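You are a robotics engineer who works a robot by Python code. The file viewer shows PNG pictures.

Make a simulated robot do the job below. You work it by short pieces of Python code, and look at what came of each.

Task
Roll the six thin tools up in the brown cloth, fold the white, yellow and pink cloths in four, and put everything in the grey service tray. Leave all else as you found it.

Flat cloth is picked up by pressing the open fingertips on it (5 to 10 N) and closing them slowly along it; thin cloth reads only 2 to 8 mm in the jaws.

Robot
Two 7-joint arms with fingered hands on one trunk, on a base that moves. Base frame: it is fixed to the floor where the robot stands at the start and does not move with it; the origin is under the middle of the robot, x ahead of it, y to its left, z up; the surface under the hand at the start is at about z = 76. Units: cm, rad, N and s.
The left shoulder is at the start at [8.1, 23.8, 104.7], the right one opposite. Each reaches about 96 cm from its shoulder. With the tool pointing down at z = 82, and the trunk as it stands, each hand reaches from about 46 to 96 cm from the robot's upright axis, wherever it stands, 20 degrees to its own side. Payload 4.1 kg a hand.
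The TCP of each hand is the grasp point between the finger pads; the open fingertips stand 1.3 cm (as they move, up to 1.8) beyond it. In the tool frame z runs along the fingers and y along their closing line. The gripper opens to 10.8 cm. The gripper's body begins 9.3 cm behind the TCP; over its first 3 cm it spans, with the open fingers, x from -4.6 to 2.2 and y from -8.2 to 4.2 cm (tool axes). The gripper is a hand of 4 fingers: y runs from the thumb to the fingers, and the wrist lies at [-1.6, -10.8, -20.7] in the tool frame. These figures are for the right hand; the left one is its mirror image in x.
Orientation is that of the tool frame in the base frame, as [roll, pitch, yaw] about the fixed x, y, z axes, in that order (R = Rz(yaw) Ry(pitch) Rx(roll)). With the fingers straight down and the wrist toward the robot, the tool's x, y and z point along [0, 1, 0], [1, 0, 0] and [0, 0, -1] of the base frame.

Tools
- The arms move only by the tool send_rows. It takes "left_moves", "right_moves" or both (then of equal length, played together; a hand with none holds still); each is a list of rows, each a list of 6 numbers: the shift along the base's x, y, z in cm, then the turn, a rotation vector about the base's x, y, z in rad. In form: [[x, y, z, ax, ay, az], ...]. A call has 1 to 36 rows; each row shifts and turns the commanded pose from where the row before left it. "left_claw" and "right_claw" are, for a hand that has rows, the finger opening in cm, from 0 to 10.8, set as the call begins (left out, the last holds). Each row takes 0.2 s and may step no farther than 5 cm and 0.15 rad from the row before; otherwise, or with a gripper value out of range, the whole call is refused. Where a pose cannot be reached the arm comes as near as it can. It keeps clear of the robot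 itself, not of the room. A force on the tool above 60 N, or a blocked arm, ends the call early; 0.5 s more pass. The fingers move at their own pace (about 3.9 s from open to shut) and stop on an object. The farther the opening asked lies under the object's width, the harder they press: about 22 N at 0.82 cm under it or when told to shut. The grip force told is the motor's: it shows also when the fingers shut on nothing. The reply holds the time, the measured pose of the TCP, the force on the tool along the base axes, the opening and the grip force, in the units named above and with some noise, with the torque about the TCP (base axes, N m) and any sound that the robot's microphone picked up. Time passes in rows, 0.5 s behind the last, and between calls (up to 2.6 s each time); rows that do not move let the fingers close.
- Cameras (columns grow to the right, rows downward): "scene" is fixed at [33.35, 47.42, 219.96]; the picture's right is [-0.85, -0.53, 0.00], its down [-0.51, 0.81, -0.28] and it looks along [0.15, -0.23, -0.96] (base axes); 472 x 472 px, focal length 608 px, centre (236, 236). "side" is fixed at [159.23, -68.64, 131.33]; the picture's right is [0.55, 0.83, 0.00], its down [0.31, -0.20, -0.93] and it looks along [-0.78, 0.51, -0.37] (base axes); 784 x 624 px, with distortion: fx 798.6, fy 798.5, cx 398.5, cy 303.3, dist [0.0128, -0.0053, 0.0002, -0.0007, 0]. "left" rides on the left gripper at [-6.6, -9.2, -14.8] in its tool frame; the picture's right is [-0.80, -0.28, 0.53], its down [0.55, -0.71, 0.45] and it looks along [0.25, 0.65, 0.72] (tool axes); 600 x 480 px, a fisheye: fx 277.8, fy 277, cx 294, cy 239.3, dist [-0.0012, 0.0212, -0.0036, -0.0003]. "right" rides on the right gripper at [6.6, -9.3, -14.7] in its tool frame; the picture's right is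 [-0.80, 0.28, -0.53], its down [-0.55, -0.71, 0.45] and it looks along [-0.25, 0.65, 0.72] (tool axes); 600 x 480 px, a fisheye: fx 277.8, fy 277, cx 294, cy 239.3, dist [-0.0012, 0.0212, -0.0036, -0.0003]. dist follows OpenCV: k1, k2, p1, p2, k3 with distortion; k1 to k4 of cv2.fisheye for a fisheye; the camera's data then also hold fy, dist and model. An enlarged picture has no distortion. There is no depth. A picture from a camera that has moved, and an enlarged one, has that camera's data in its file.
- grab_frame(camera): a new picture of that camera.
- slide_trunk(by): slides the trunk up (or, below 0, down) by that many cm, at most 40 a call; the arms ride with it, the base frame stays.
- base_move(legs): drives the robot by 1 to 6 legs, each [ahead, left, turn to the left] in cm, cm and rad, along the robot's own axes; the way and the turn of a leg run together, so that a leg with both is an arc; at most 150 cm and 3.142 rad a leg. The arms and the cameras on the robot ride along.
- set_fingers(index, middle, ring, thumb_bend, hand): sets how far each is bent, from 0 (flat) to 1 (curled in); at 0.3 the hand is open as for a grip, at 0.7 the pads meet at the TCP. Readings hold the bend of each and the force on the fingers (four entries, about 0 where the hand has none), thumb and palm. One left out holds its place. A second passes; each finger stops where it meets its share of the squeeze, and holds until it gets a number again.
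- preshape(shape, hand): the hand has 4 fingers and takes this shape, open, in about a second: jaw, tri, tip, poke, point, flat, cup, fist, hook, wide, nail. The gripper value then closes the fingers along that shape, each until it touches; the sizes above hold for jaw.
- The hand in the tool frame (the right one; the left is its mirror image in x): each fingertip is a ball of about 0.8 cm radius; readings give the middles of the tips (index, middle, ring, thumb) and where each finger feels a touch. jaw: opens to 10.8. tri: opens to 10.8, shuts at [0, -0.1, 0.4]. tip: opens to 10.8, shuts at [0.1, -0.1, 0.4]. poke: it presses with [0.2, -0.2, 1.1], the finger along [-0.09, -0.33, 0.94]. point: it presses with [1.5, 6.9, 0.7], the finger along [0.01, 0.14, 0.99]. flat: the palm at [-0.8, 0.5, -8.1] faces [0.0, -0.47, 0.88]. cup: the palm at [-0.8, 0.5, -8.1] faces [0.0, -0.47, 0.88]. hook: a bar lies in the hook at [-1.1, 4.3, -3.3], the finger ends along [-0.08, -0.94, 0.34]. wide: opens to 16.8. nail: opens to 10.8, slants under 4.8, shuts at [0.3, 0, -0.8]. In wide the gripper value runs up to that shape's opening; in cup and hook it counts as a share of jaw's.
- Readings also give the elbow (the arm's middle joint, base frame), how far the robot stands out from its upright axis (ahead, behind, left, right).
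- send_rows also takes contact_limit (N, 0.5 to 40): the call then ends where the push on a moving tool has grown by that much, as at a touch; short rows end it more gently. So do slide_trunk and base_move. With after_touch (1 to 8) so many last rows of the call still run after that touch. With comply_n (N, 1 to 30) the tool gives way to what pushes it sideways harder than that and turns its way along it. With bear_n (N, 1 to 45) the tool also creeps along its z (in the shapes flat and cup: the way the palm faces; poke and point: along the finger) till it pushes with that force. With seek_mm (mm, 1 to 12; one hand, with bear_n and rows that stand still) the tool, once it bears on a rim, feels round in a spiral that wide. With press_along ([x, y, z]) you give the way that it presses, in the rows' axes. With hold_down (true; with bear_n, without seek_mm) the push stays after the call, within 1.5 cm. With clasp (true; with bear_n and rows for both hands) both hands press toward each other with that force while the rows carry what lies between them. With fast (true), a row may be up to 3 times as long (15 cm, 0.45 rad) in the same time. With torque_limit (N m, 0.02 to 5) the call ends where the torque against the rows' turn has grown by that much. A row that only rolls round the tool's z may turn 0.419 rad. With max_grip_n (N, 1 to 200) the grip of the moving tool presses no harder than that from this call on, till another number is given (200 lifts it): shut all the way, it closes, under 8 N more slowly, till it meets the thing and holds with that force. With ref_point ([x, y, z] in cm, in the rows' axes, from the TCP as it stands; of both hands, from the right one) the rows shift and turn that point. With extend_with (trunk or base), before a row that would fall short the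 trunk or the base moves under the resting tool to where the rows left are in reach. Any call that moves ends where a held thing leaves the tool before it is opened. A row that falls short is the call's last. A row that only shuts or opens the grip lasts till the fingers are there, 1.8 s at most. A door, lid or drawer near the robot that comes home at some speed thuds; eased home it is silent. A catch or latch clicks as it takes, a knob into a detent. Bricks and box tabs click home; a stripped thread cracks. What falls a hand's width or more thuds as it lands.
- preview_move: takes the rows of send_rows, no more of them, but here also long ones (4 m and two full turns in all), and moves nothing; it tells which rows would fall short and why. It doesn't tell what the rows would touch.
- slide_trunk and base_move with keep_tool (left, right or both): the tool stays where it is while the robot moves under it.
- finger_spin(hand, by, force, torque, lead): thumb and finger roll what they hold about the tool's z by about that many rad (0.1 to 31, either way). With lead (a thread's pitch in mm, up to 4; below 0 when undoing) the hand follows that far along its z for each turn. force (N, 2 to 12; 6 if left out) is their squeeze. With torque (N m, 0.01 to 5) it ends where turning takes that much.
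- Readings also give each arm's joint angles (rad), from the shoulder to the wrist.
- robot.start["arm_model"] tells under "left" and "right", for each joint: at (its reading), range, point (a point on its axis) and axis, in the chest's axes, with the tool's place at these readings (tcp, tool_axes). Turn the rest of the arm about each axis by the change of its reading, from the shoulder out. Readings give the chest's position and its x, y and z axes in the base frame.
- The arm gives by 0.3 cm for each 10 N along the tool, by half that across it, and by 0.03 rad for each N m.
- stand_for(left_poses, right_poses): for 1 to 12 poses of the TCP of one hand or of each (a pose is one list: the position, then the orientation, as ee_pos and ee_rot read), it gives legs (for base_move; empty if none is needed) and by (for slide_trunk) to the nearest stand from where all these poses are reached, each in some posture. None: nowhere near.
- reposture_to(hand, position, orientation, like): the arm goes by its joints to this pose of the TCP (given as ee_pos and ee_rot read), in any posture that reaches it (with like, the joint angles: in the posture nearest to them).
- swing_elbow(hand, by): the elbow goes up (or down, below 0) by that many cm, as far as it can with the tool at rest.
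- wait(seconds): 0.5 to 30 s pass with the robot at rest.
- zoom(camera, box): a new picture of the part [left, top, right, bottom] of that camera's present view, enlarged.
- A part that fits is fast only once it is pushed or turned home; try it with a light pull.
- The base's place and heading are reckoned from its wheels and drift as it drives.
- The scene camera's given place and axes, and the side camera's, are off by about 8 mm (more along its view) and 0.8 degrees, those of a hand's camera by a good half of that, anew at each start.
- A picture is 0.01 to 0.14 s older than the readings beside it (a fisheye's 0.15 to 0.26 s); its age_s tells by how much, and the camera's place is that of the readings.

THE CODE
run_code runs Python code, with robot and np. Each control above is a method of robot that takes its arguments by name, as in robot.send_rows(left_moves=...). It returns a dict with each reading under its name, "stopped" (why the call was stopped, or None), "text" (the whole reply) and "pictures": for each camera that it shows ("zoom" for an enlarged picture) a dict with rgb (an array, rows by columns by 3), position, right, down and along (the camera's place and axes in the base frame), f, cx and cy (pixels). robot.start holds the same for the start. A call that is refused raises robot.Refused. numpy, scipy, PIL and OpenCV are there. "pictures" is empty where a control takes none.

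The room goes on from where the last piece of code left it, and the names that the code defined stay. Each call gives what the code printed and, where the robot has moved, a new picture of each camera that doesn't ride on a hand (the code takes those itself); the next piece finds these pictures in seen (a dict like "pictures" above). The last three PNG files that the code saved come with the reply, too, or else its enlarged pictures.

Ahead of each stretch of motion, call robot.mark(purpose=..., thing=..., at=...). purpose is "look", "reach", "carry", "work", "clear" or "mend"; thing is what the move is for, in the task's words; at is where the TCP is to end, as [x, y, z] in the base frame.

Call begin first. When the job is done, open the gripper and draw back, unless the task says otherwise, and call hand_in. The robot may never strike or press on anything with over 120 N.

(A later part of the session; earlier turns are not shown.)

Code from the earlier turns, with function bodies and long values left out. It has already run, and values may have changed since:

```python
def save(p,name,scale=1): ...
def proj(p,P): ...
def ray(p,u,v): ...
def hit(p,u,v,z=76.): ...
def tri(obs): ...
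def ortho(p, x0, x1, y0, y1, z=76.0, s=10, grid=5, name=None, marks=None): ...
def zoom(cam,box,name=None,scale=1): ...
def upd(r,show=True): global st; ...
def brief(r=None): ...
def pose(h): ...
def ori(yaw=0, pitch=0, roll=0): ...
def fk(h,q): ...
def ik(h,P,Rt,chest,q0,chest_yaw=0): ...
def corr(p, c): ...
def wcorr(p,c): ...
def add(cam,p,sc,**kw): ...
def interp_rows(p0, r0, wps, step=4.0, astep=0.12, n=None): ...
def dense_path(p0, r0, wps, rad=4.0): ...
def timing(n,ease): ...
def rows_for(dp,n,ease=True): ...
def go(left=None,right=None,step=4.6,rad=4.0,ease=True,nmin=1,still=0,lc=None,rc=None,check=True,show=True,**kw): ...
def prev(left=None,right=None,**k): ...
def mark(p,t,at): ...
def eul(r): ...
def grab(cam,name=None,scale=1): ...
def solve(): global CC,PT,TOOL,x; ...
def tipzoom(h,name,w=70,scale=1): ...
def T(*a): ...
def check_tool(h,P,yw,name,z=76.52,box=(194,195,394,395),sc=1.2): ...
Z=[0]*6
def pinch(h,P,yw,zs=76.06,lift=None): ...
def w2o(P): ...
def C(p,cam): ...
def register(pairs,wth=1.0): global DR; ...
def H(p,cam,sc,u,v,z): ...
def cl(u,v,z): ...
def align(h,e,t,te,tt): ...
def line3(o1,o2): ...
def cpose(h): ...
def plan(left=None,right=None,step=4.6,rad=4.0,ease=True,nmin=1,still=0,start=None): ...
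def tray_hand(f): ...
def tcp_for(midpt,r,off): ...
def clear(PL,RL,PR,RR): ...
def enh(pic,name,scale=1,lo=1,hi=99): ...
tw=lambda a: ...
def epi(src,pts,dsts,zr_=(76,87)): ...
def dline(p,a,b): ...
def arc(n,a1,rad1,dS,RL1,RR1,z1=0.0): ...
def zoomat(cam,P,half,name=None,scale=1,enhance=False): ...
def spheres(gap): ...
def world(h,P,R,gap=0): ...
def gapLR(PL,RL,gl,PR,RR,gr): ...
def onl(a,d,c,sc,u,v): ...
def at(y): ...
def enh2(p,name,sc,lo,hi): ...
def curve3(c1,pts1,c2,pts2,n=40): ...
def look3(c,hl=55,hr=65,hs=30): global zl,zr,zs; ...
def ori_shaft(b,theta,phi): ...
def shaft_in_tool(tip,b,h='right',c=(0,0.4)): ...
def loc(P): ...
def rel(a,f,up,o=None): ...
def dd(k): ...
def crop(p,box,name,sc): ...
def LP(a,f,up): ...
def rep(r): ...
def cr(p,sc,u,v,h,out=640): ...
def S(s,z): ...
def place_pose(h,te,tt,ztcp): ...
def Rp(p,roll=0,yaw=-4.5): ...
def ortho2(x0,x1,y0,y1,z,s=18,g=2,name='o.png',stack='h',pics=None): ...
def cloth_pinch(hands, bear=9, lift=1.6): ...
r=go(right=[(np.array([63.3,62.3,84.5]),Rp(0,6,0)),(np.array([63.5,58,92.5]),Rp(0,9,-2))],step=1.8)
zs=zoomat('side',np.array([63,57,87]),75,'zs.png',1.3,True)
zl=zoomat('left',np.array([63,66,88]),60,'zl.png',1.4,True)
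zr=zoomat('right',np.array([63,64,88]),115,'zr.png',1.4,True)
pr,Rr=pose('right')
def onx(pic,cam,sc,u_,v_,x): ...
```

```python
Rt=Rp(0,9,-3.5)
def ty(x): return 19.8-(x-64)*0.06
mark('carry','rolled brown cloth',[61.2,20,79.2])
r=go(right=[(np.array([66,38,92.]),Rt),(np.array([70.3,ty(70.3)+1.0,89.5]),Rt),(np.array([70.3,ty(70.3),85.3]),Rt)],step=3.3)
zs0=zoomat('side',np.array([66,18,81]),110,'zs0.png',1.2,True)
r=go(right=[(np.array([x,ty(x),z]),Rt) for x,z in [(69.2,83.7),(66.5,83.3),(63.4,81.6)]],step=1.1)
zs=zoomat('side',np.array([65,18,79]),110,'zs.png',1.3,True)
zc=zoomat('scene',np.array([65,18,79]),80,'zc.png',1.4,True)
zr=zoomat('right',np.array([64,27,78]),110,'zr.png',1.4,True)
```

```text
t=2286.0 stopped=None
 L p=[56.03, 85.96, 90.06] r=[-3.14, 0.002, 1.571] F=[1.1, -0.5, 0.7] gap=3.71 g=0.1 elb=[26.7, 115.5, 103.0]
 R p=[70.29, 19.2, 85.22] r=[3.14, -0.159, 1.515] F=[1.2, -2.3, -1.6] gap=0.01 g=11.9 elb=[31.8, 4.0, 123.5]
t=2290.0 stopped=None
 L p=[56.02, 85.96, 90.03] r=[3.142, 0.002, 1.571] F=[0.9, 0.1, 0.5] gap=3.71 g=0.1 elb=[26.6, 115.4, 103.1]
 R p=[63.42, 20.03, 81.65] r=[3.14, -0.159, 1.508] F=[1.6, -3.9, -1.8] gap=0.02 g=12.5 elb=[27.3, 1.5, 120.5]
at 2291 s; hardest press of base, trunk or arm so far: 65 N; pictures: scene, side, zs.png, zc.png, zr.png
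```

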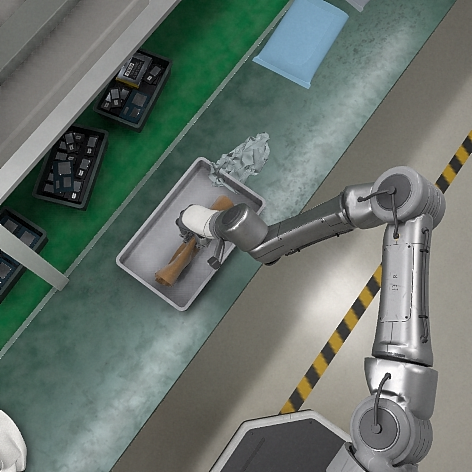

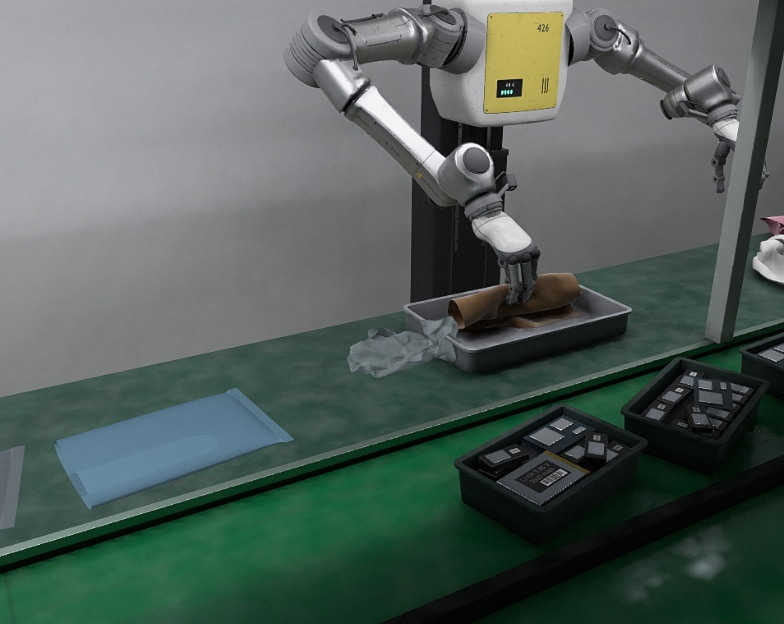

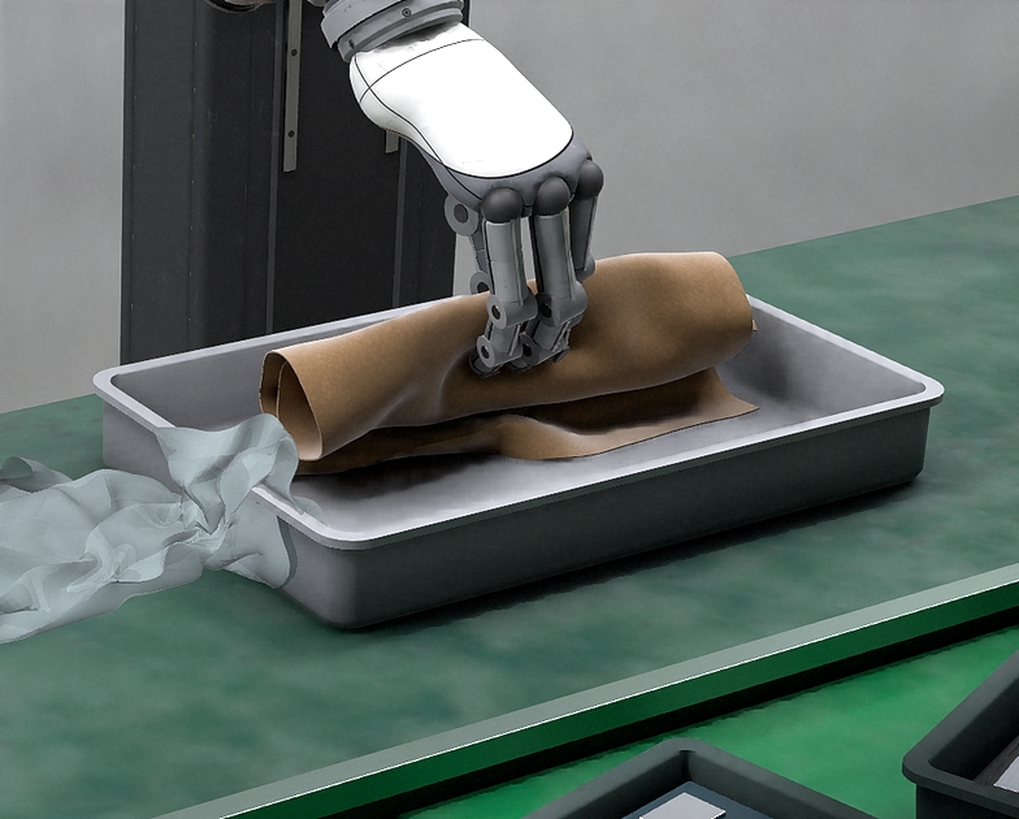

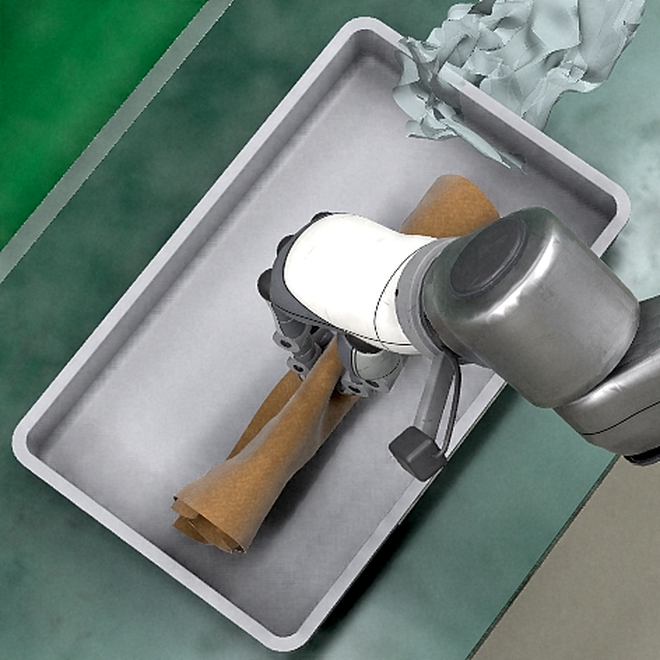

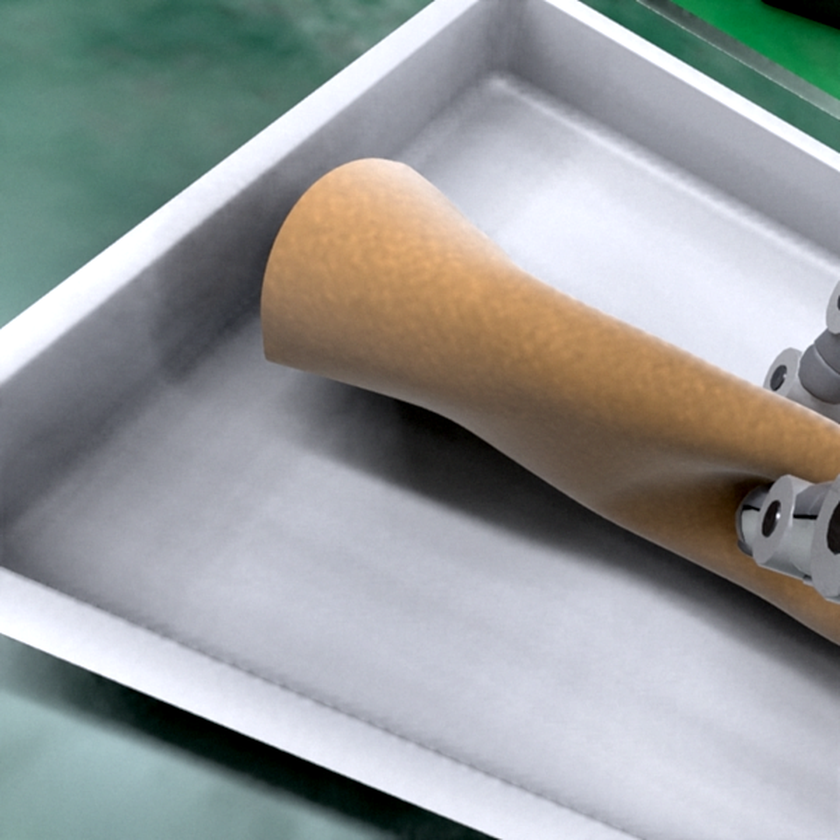

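```python
Rt2=Rp(0,5,-3.5)
r=go(right=[(np.array([x,ty(x),z]),Rt2) for x,z in [(61.3,81.0),(59.9,80.3)]],step=0.8)
zs=zoomat('side',np.array([61,12,79]),55,'zs.png',1.3,True)
zc=zoomat('scene',np.array([63,18,79]),80,'zc.png',1.4,True)
zr=zoomat('right',np.array([61,27,78]),110,'zr.png',1.4,True)
```

```text
t=2292.3 stopped=None
 L p=[56.02, 85.97, 90.03] r=[3.142, 0.002, 1.571] F=[0.9, 0.1, 0.2] gap=3.71 g=0.1 elb=[26.6, 115.4, 103.1]
 R p=[59.92, 20.01, 80.3] r=[3.138, -0.087, 1.51] F=[2.4, -1.5, -1.9] gap=0.0 g=11.8 elb=[25.7, 0.8, 119.8]
at 2293 s; hardest press of base, trunk or arm so far: 65 N; pictures: scene, side, zs.png, zc.png, zr.png
```

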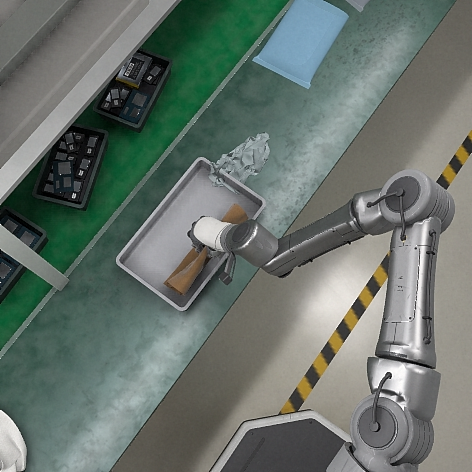

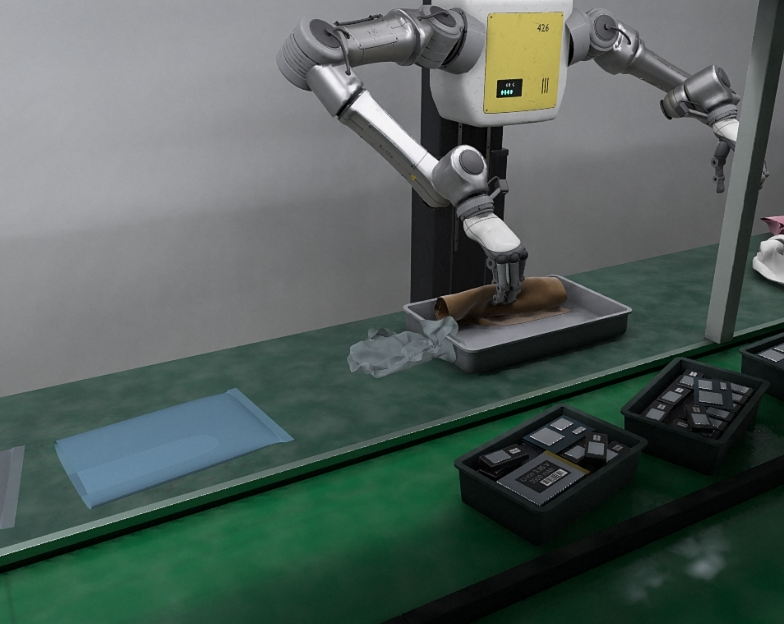

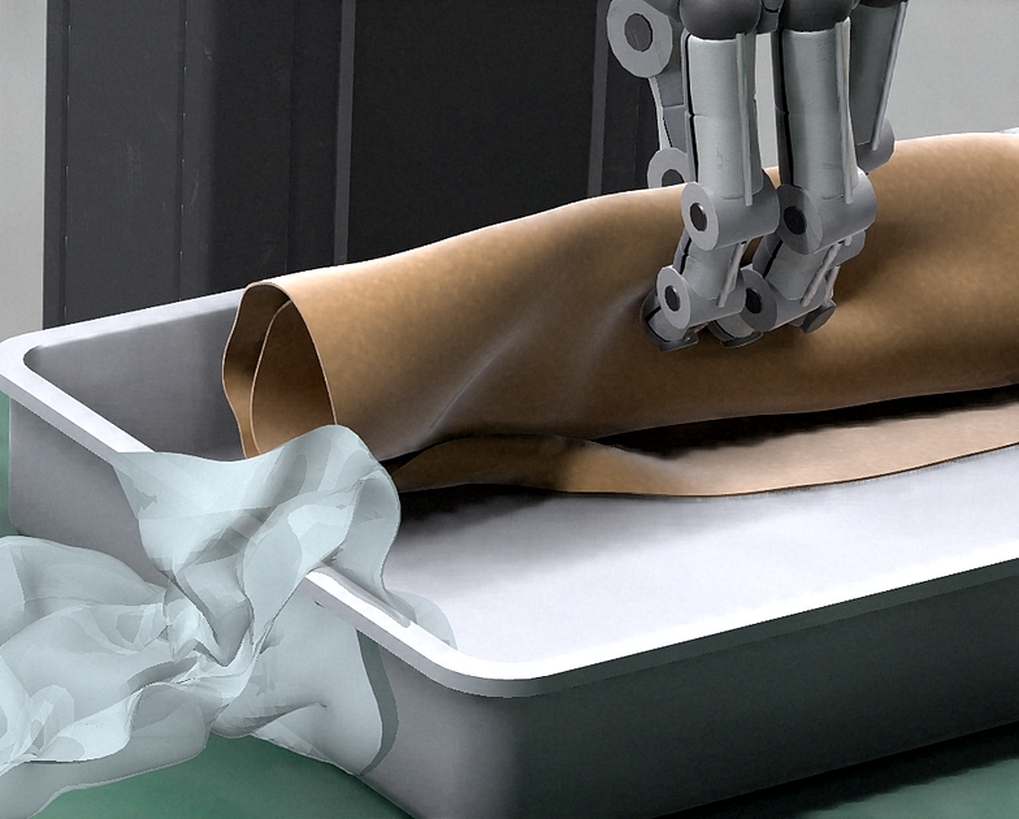

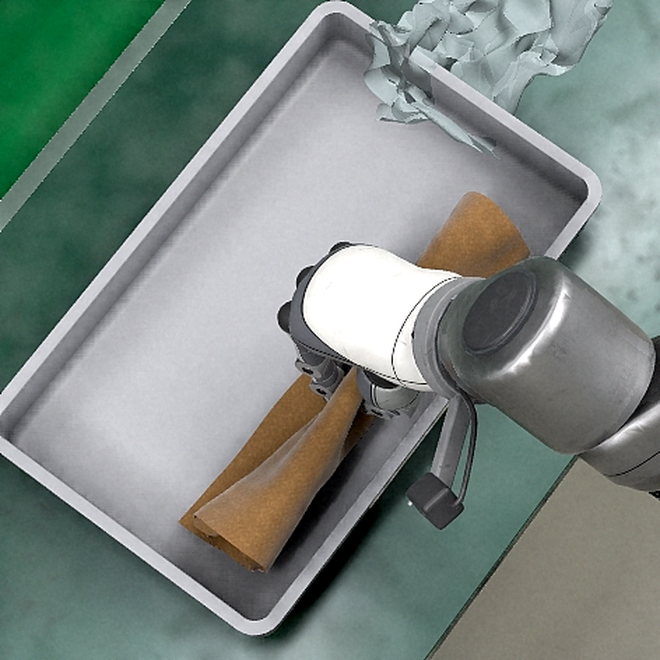

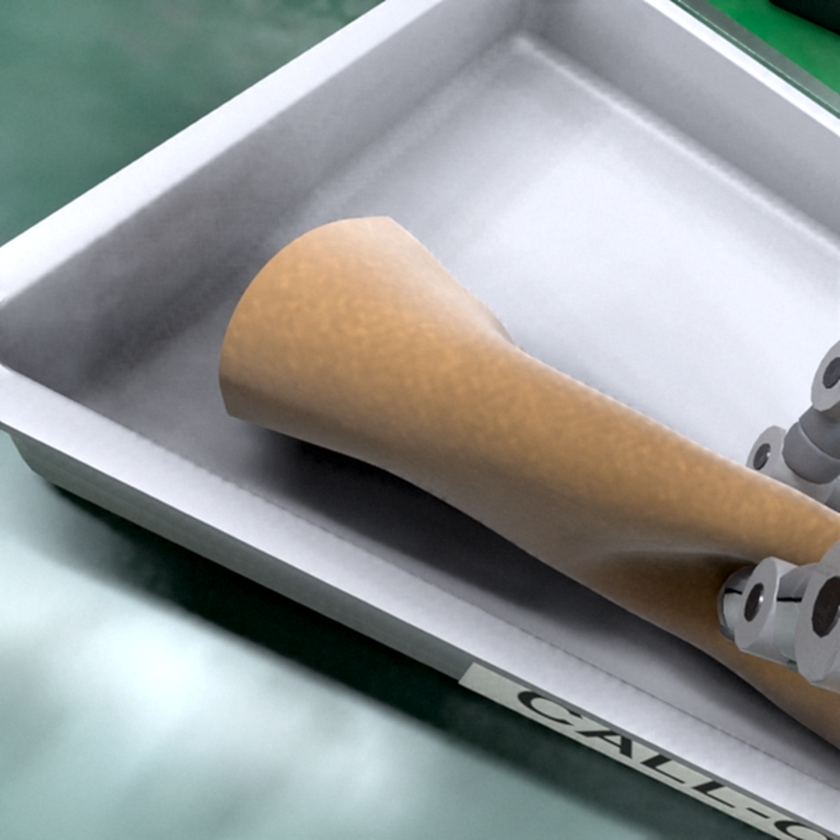

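```python
r=go(right=[(np.array([59.7,20.05,79.55]),Rp(3,3,-3.5)),(np.array([60.8,20.0,78.9]),Rp(14,3,-3.5))],step=0.7)
mark('clear','rolled brown cloth',[66,20,86])
r=robot.send_rows(right_moves=[Z]*3,right_claw=3.6,max_grip_n=200); upd(r,False)
r=go(right=[(np.array([61.6,20,81.0]),Rp(12,3,-3.5)),(np.array([64.5,20,85.5]),Rp(5,0,-3.5))],step=1.2)
zs=zoomat('side',np.array([62,18,79]),95,'zs.png',1.3,True)
zc=zoomat('scene',np.array([63,18,79]),80,'zc.png',1.4,True)
zr=zoomat('right',np.array([61,24,78]),115,'zr.png',1.4,True)
```

```text
t=2294.5 stopped=None
 L p=[55.99, 85.98, 90.05] r=[3.142, 0.002, 1.571] F=[1.4, 0.1, 1.0] gap=3.71 g=0.1 elb=[26.6, 115.4, 103.2]
 R p=[60.78, 20.08, 79.09] r=[-2.895, -0.053, 1.496] F=[1.1, -2.6, 2.3] gap=0.01 g=12.3 elb=[31.7, 3.9, 123.0]
t=2298.2 stopped=None
 L p=[56.02, 85.98, 90.04] r=[3.142, 0.002, 1.571] F=[0.2, -0.4, 0.8] gap=3.71 g=0.1 elb=[26.7, 115.4, 103.1]
 R p=[64.53, 20.0, 85.46] r=[-3.047, 0.0, 1.508] F=[1.3, -1.7, -0.9] gap=3.51 g=0.0 elb=[30.6, 3.4, 125.2]
at 2298 s; hardest press of base, trunk or arm so far: 65 N; pictures: scene, side, zs.png, zc.png, zr.png
```

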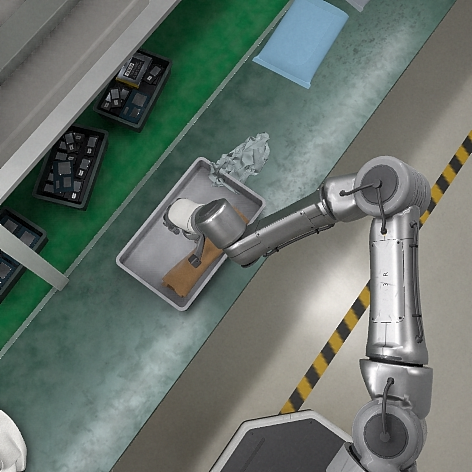

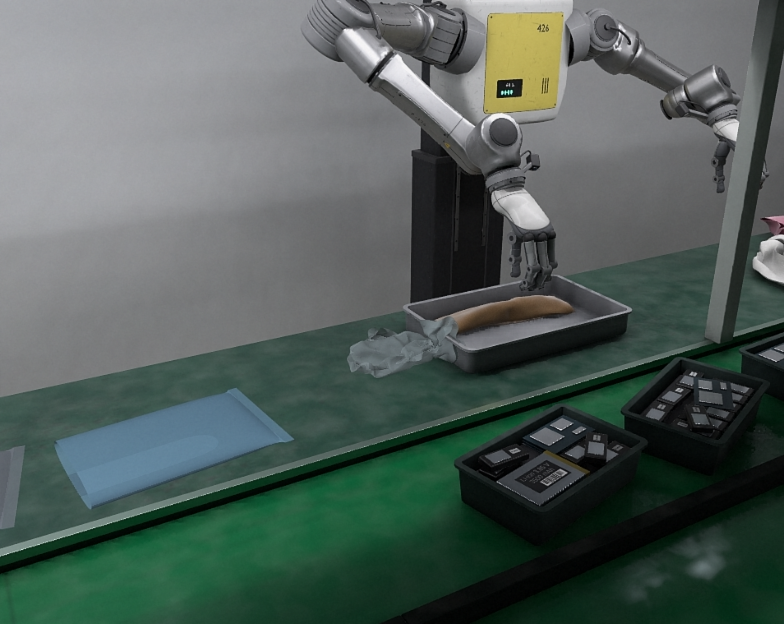

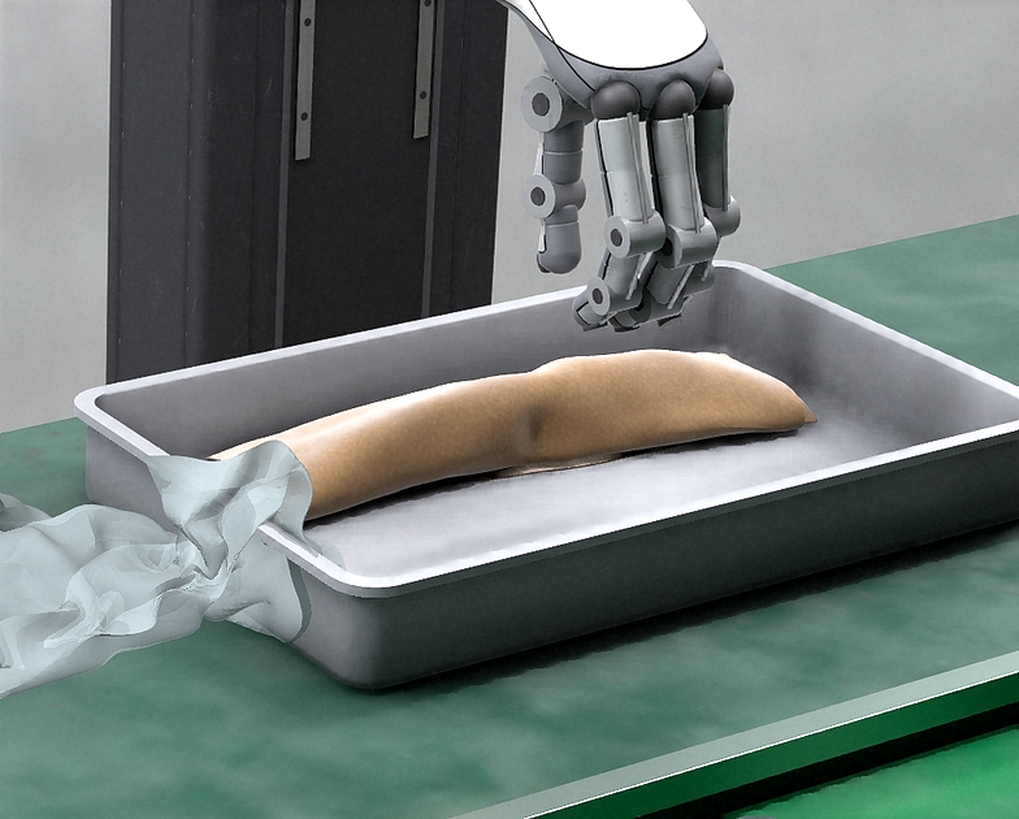

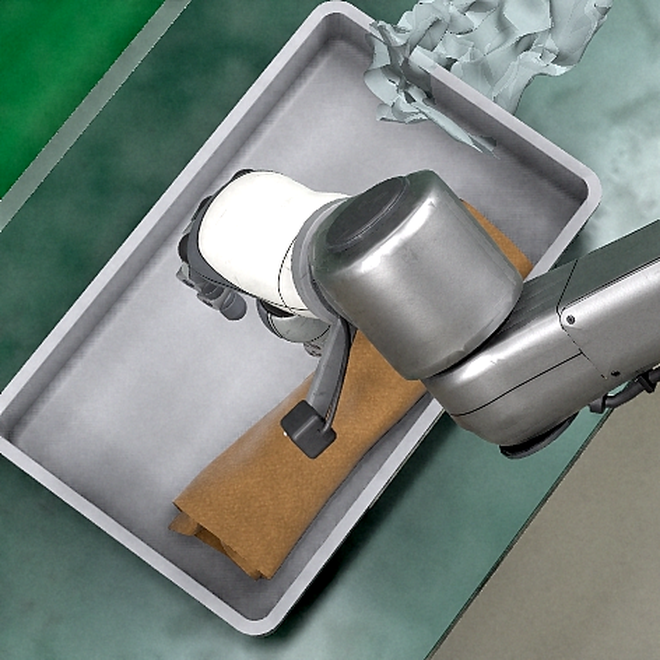

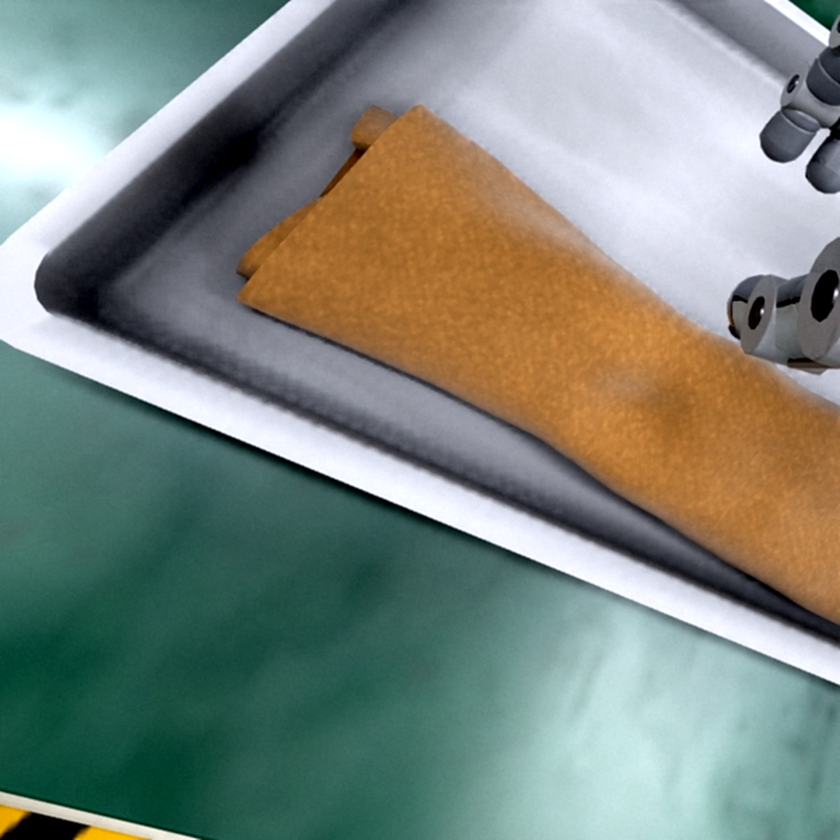

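```python
tgt=w2o(np.array([68.2,16.7,80.6])); print(tgt)
Rq=Rp(-6,0,-3.5)
mark('mend','grey service tray',[74.4,17.8,80.2])
r=go(right=[(np.array([69.5,18.3,82.5]),Rq),(np.array([70.7,18.1,80.2]),Rq)],step=1.6,show=False)
r=go(right=[(np.array([74.3,17.8,80.2]),Rq)],step=0.8)
mark('clear','grey service tray',[62,45,92])
r=go(right=[(np.array([73.0,18.2,82.5]),Rq),(np.array([68,26,90.]),Rp(0,0,0)),(np.array([60,48,93.]),Rp(0,0,0))],step=4.0)
o=ortho(C(seen['scene'],'scene'),48,88,-18,40,80.6,13,5,'o.png')
gl=grab('left','gl.png',1.6)
```

```text
[68.54566283 17.4782064  80.6       ]
t=2301.7 stopped=None
 L p=[56.0, 85.99, 90.04] r=[3.142, 0.002, 1.571] F=[1.0, 0.1, 0.3] gap=3.71 g=0.0 elb=[26.7, 115.4, 103.1]
 R p=[74.29, 17.85, 80.34] r=[3.037, 0.0, 1.511] F=[-2.6, -1.8, 1.2] gap=3.58 g=0.1 elb=[34.2, 5.7, 117.6]
t=2304.4 stopped=None
 L p=[56.03, 86.04, 90.01] r=[3.142, 0.002, 1.571] F=[-0.2, 0.1, 0.3] gap=3.71 g=0.1 elb=[26.7, 115.4, 103.1]
 R p=[59.96, 48.05, 92.93] r=[3.14, 0.0, 1.571] F=[1.6, -2.8, -1.3] gap=3.54 g=0.0 elb=[43.0, 14.6, 125.0]
at 2304 s; hardest press of base, trunk or arm so far: 65 N; pictures: scene, side, o.png, gl.png
```

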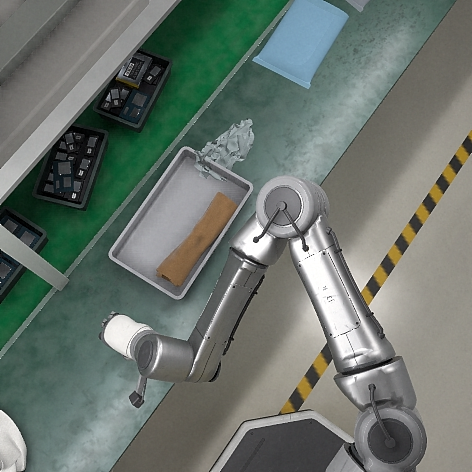

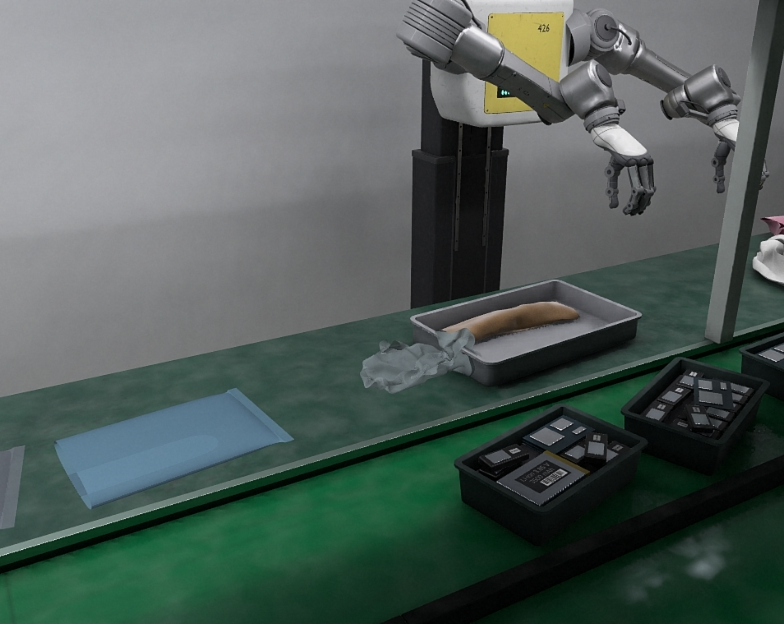

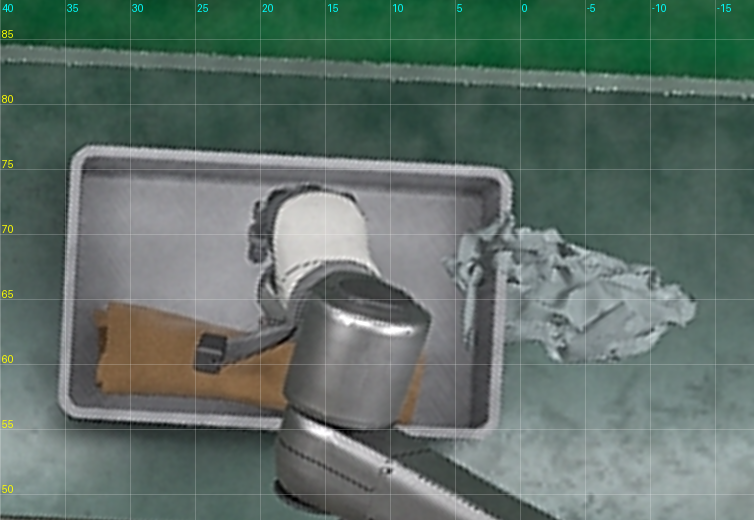

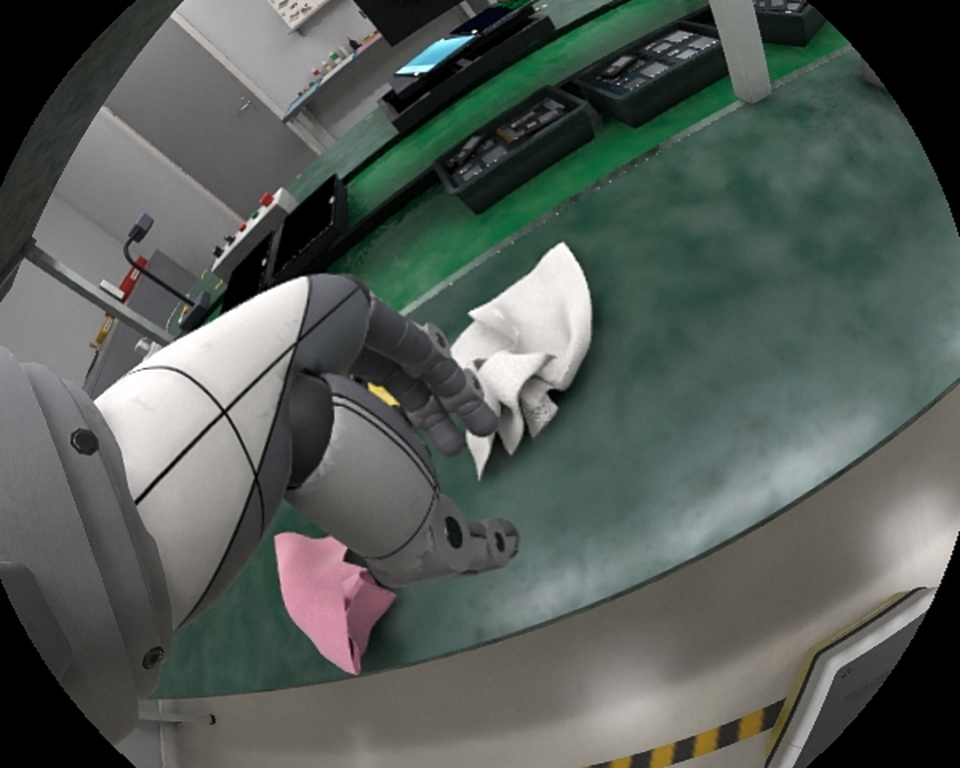

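```python
o=ortho(C(seen['scene'],'scene'),48,88,-18,40,80.6,13,5,'o.png')
Pw=np.array([73,85,78])
zl=zoomat('left',Pw,90,'zl.png',1.6,True)
zr=zoomat('right',Pw,50,'zr.png',1.6,True)
```

```text
at 2304 s; hardest press of base, trunk or arm so far: 65 N; pictures: o.png, zl.png, zr.png
```

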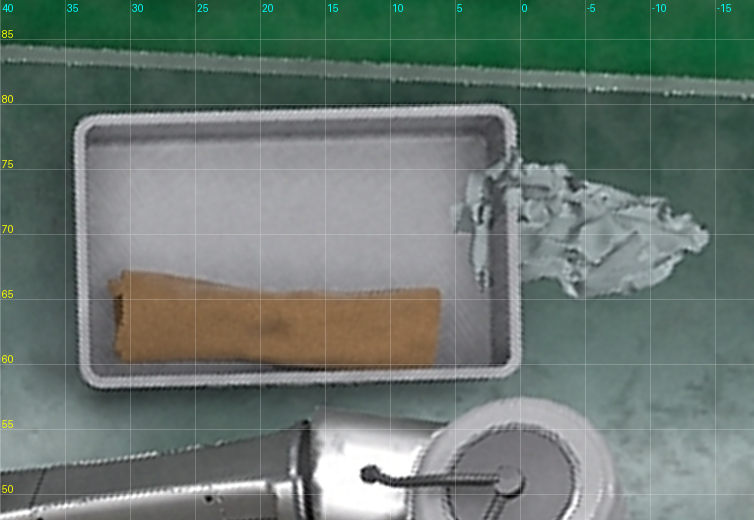

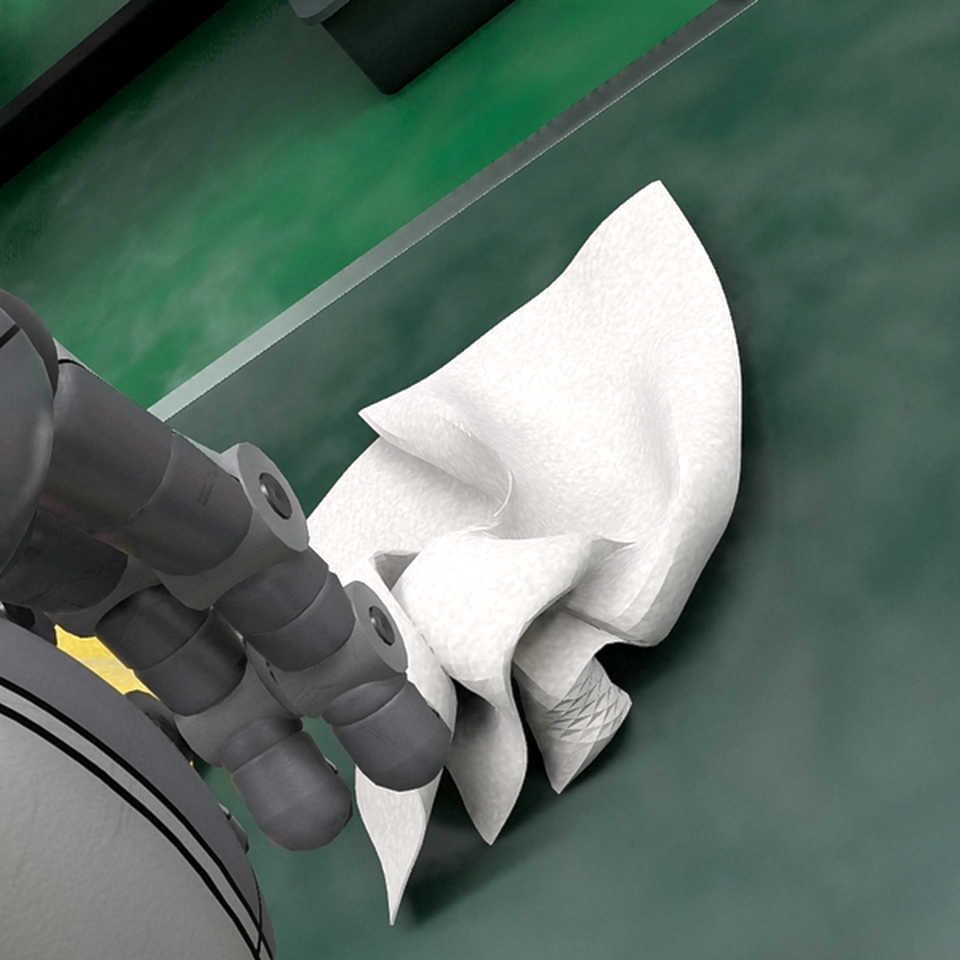

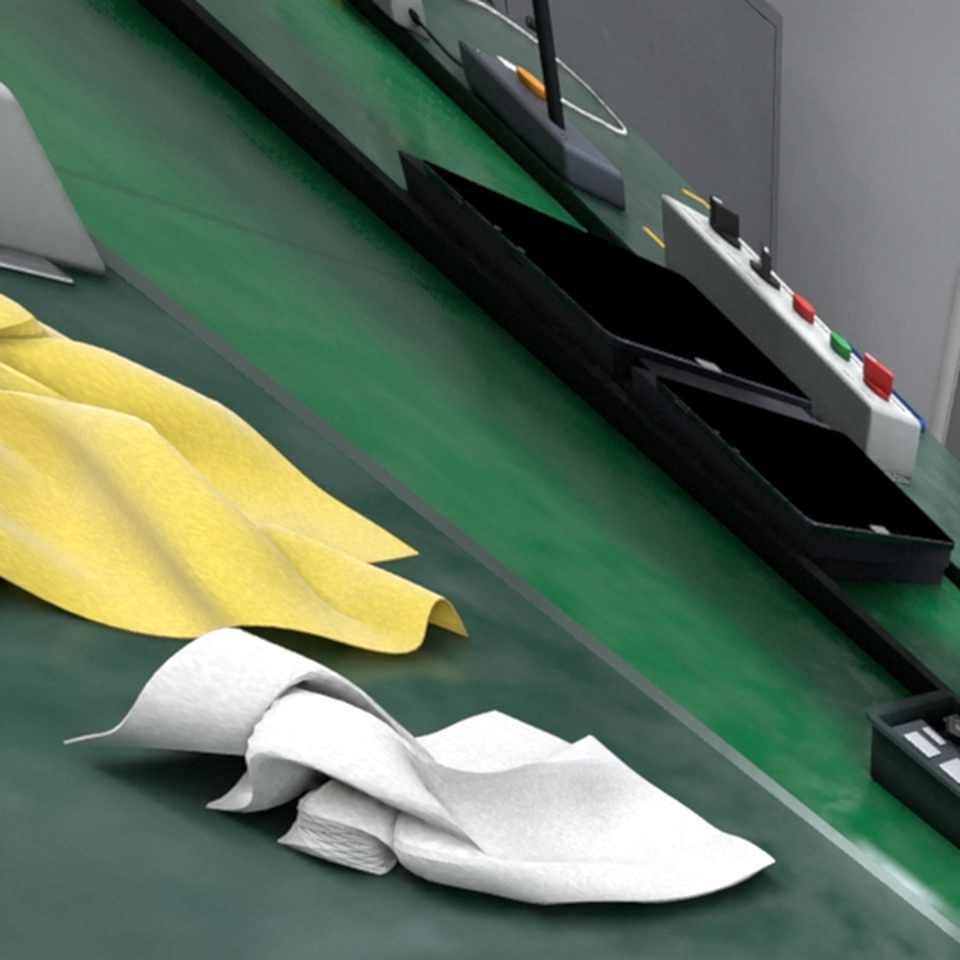

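```python
for k,(a_,b_) in {'C1':((660,182),(775,861)),'C2':((392,925),(64,742)),'C3':((492,843),(206,806)),'C4':((557,793),(278,841)),'C5':((358,412),(590,736)),'k':((632,703),(380,873)),'k2':((660,645),(400,862))}.items():
    print(k,T(('left',zl,1.6,*a_),('right',zr,1.6,*b_)))
gl=grab('left','/tmp/gl.png',1.0)
o=ortho(C(gl,'left'),50,92,68,128,77.0,16,5,'o.png')
```

```text
C1 (array([79.28, 75.5 , 78.25]), array([0.05, 0.05]))
C2 (array([62.98, 91.47, 77.54]), array([0.01, 0.01]))
C3 (array([63.89, 88.44, 76.9 ]), array([0.01, 0.01]))
C4 (array([64.25, 86.42, 76.7 ]), array([0., 0.]))
C5 (array([79.1 , 86.78, 78.03]), array([0.02, 0.02]))
k (array([65.35, 83.69, 76.75]), array([0.02, 0.02]))
k2 (array([65.34, 82.22, 78.47]), array([0.13, 0.13]))
at 2304 s; hardest press of base, trunk or arm so far: 65 N; pictures: gl.png, o.png
```

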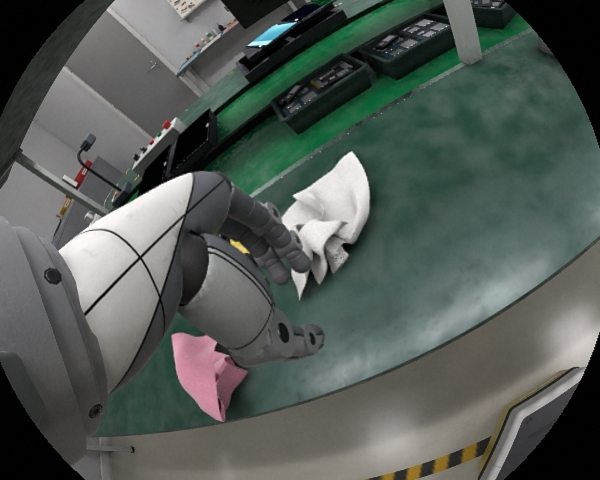

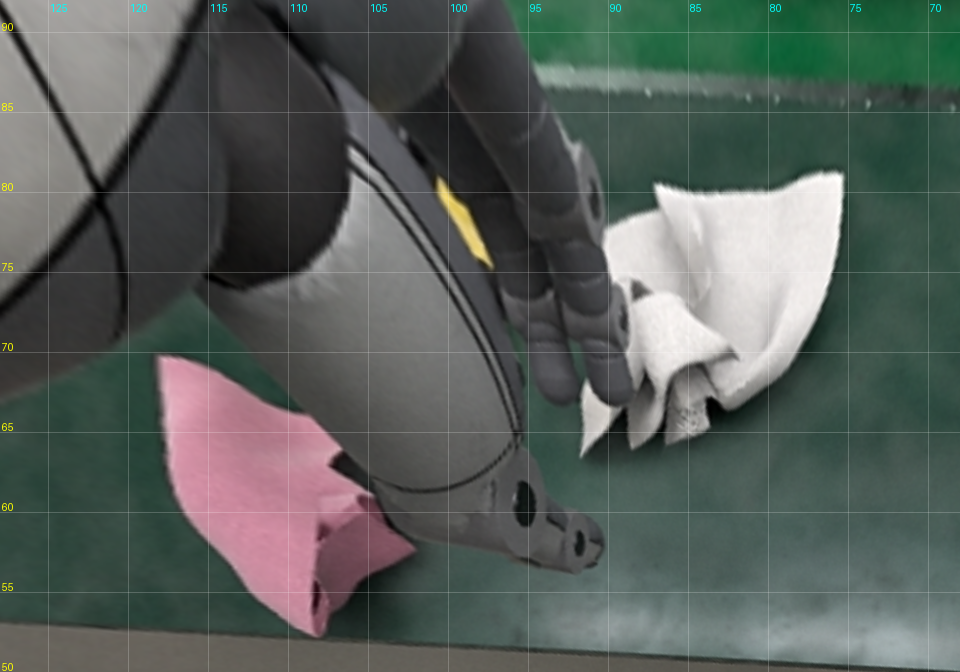

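```python
ps=grab('scene','a.png',2)
pl=grab('left','b.png',2)
pd=grab('side','c.png',1.5)
print(pose('left'),pose('right'))
```

```text
(array([56.03, 86.04, 90.01]), Rotation.from_matrix(array([[-2.03672796e-04,  9.99999896e-01, -4.06939044e-04],
                            [ 9.99997979e-01,  2.02858495e-04, -2.00008142e-03],
                            [-1.99999867e-03, -4.07345584e-04, -9.99997917e-01]]))) (array([59.96, 48.05, 92.93]), Rotation.from_matrix(array([[-2.03673204e-04,  9.99998711e-01,  1.59265288e-03],
                            [ 9.99999979e-01,  2.03672945e-04,  3.24380722e-07],
                            [ 1.08420217e-19,  1.59265292e-03, -9.99998732e-01]])))
at 2304 s; hardest press of base, trunk or arm so far: 65 N; pictures: a.png, b.png, c.png
```

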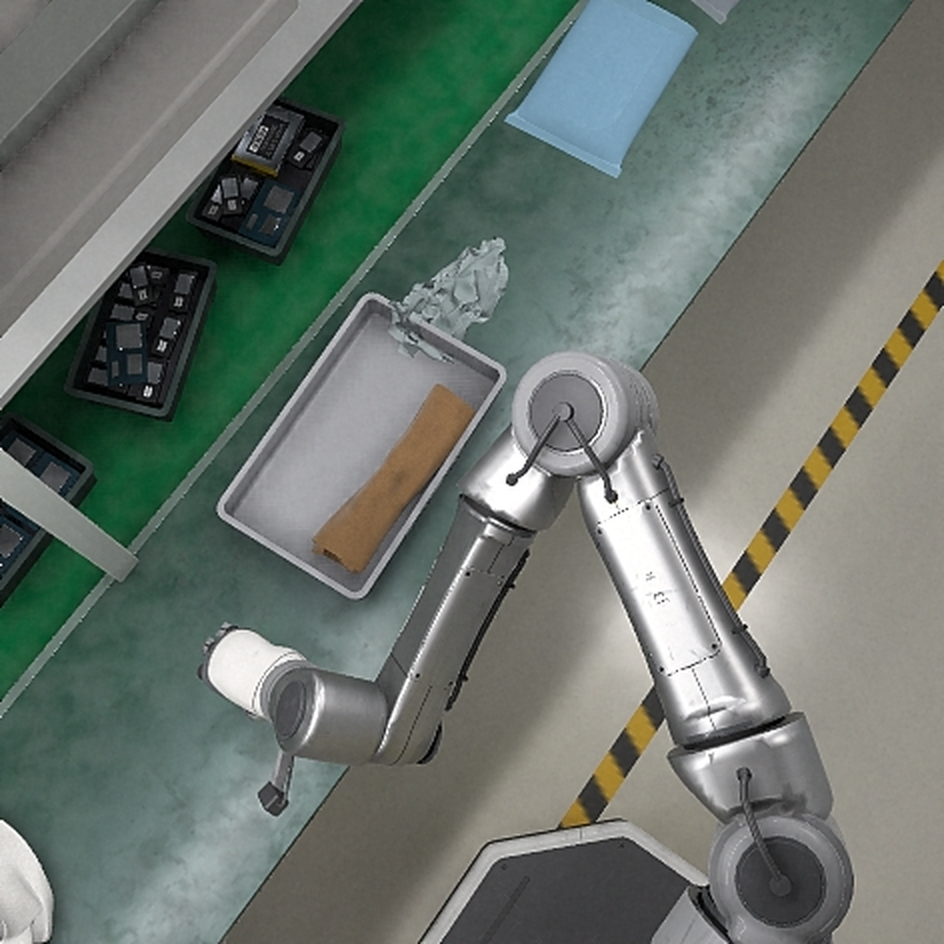

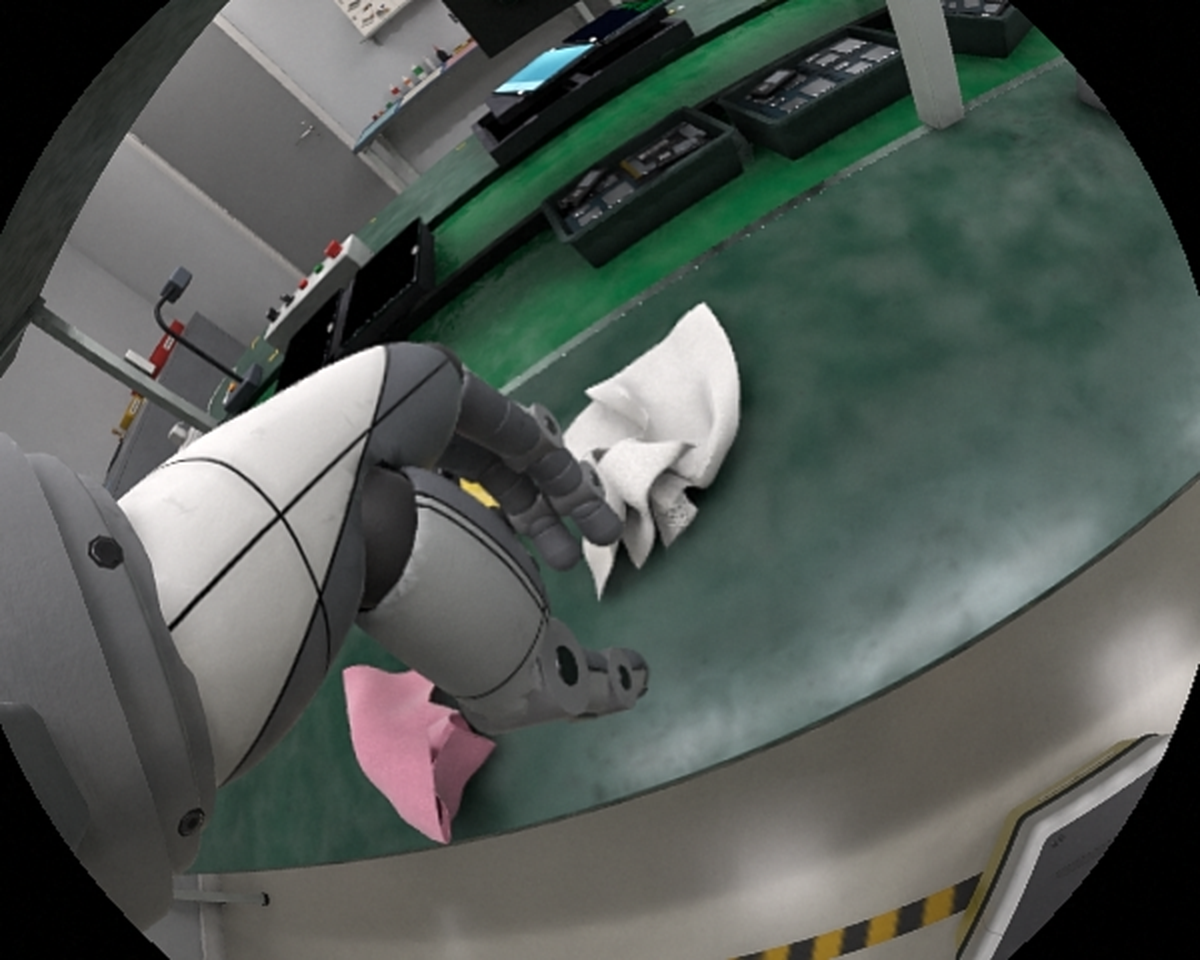

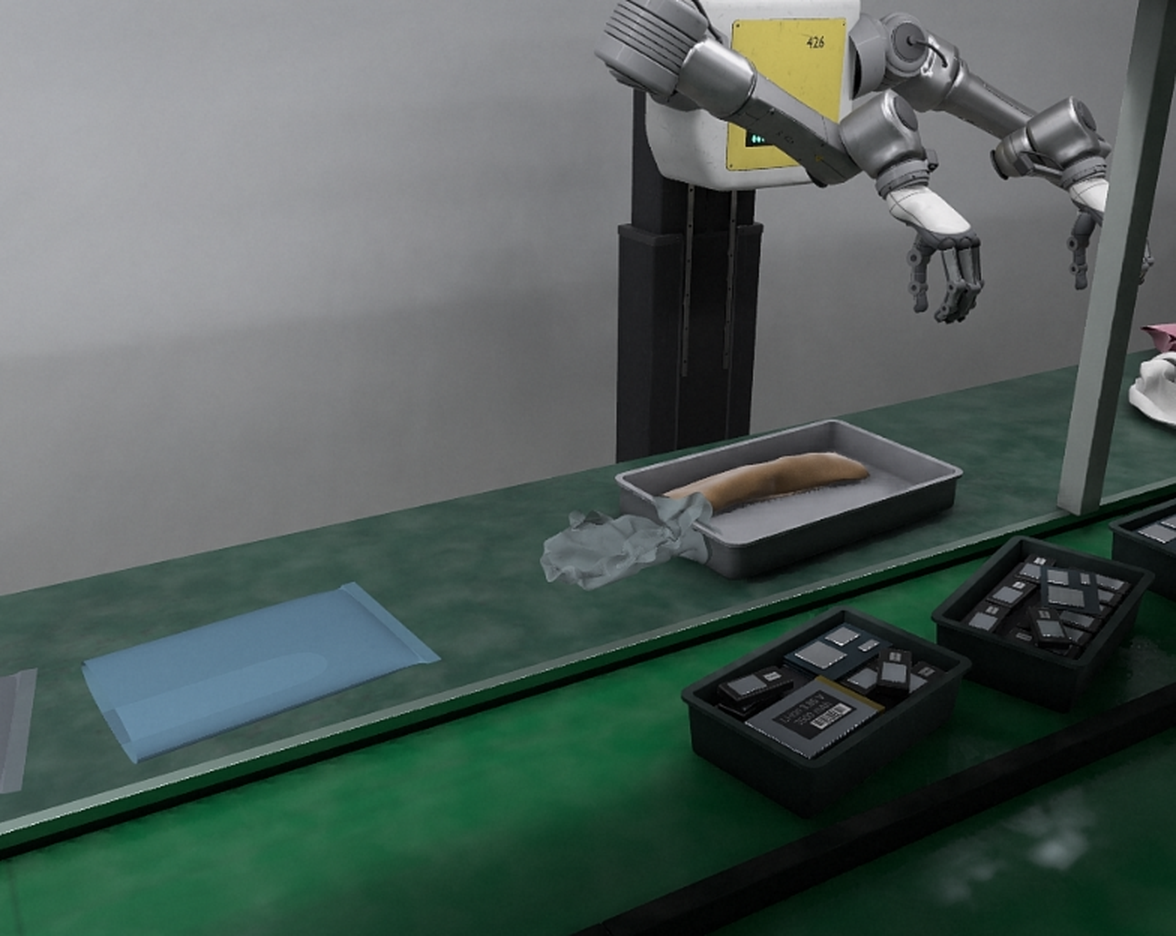

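```python
z1=zoomat('left',[72,84,77],75,'a.png',2.0,True)
z2=zoomat('right',[72,84,77],50,'b.png',2.0,True)
z3=zoom('side',[724,190,784,310],'c.png',1.5)
```

```text
at 2304 s; hardest press of base, trunk or arm so far: 65 N; pictures: a.png, b.png, c.png
```

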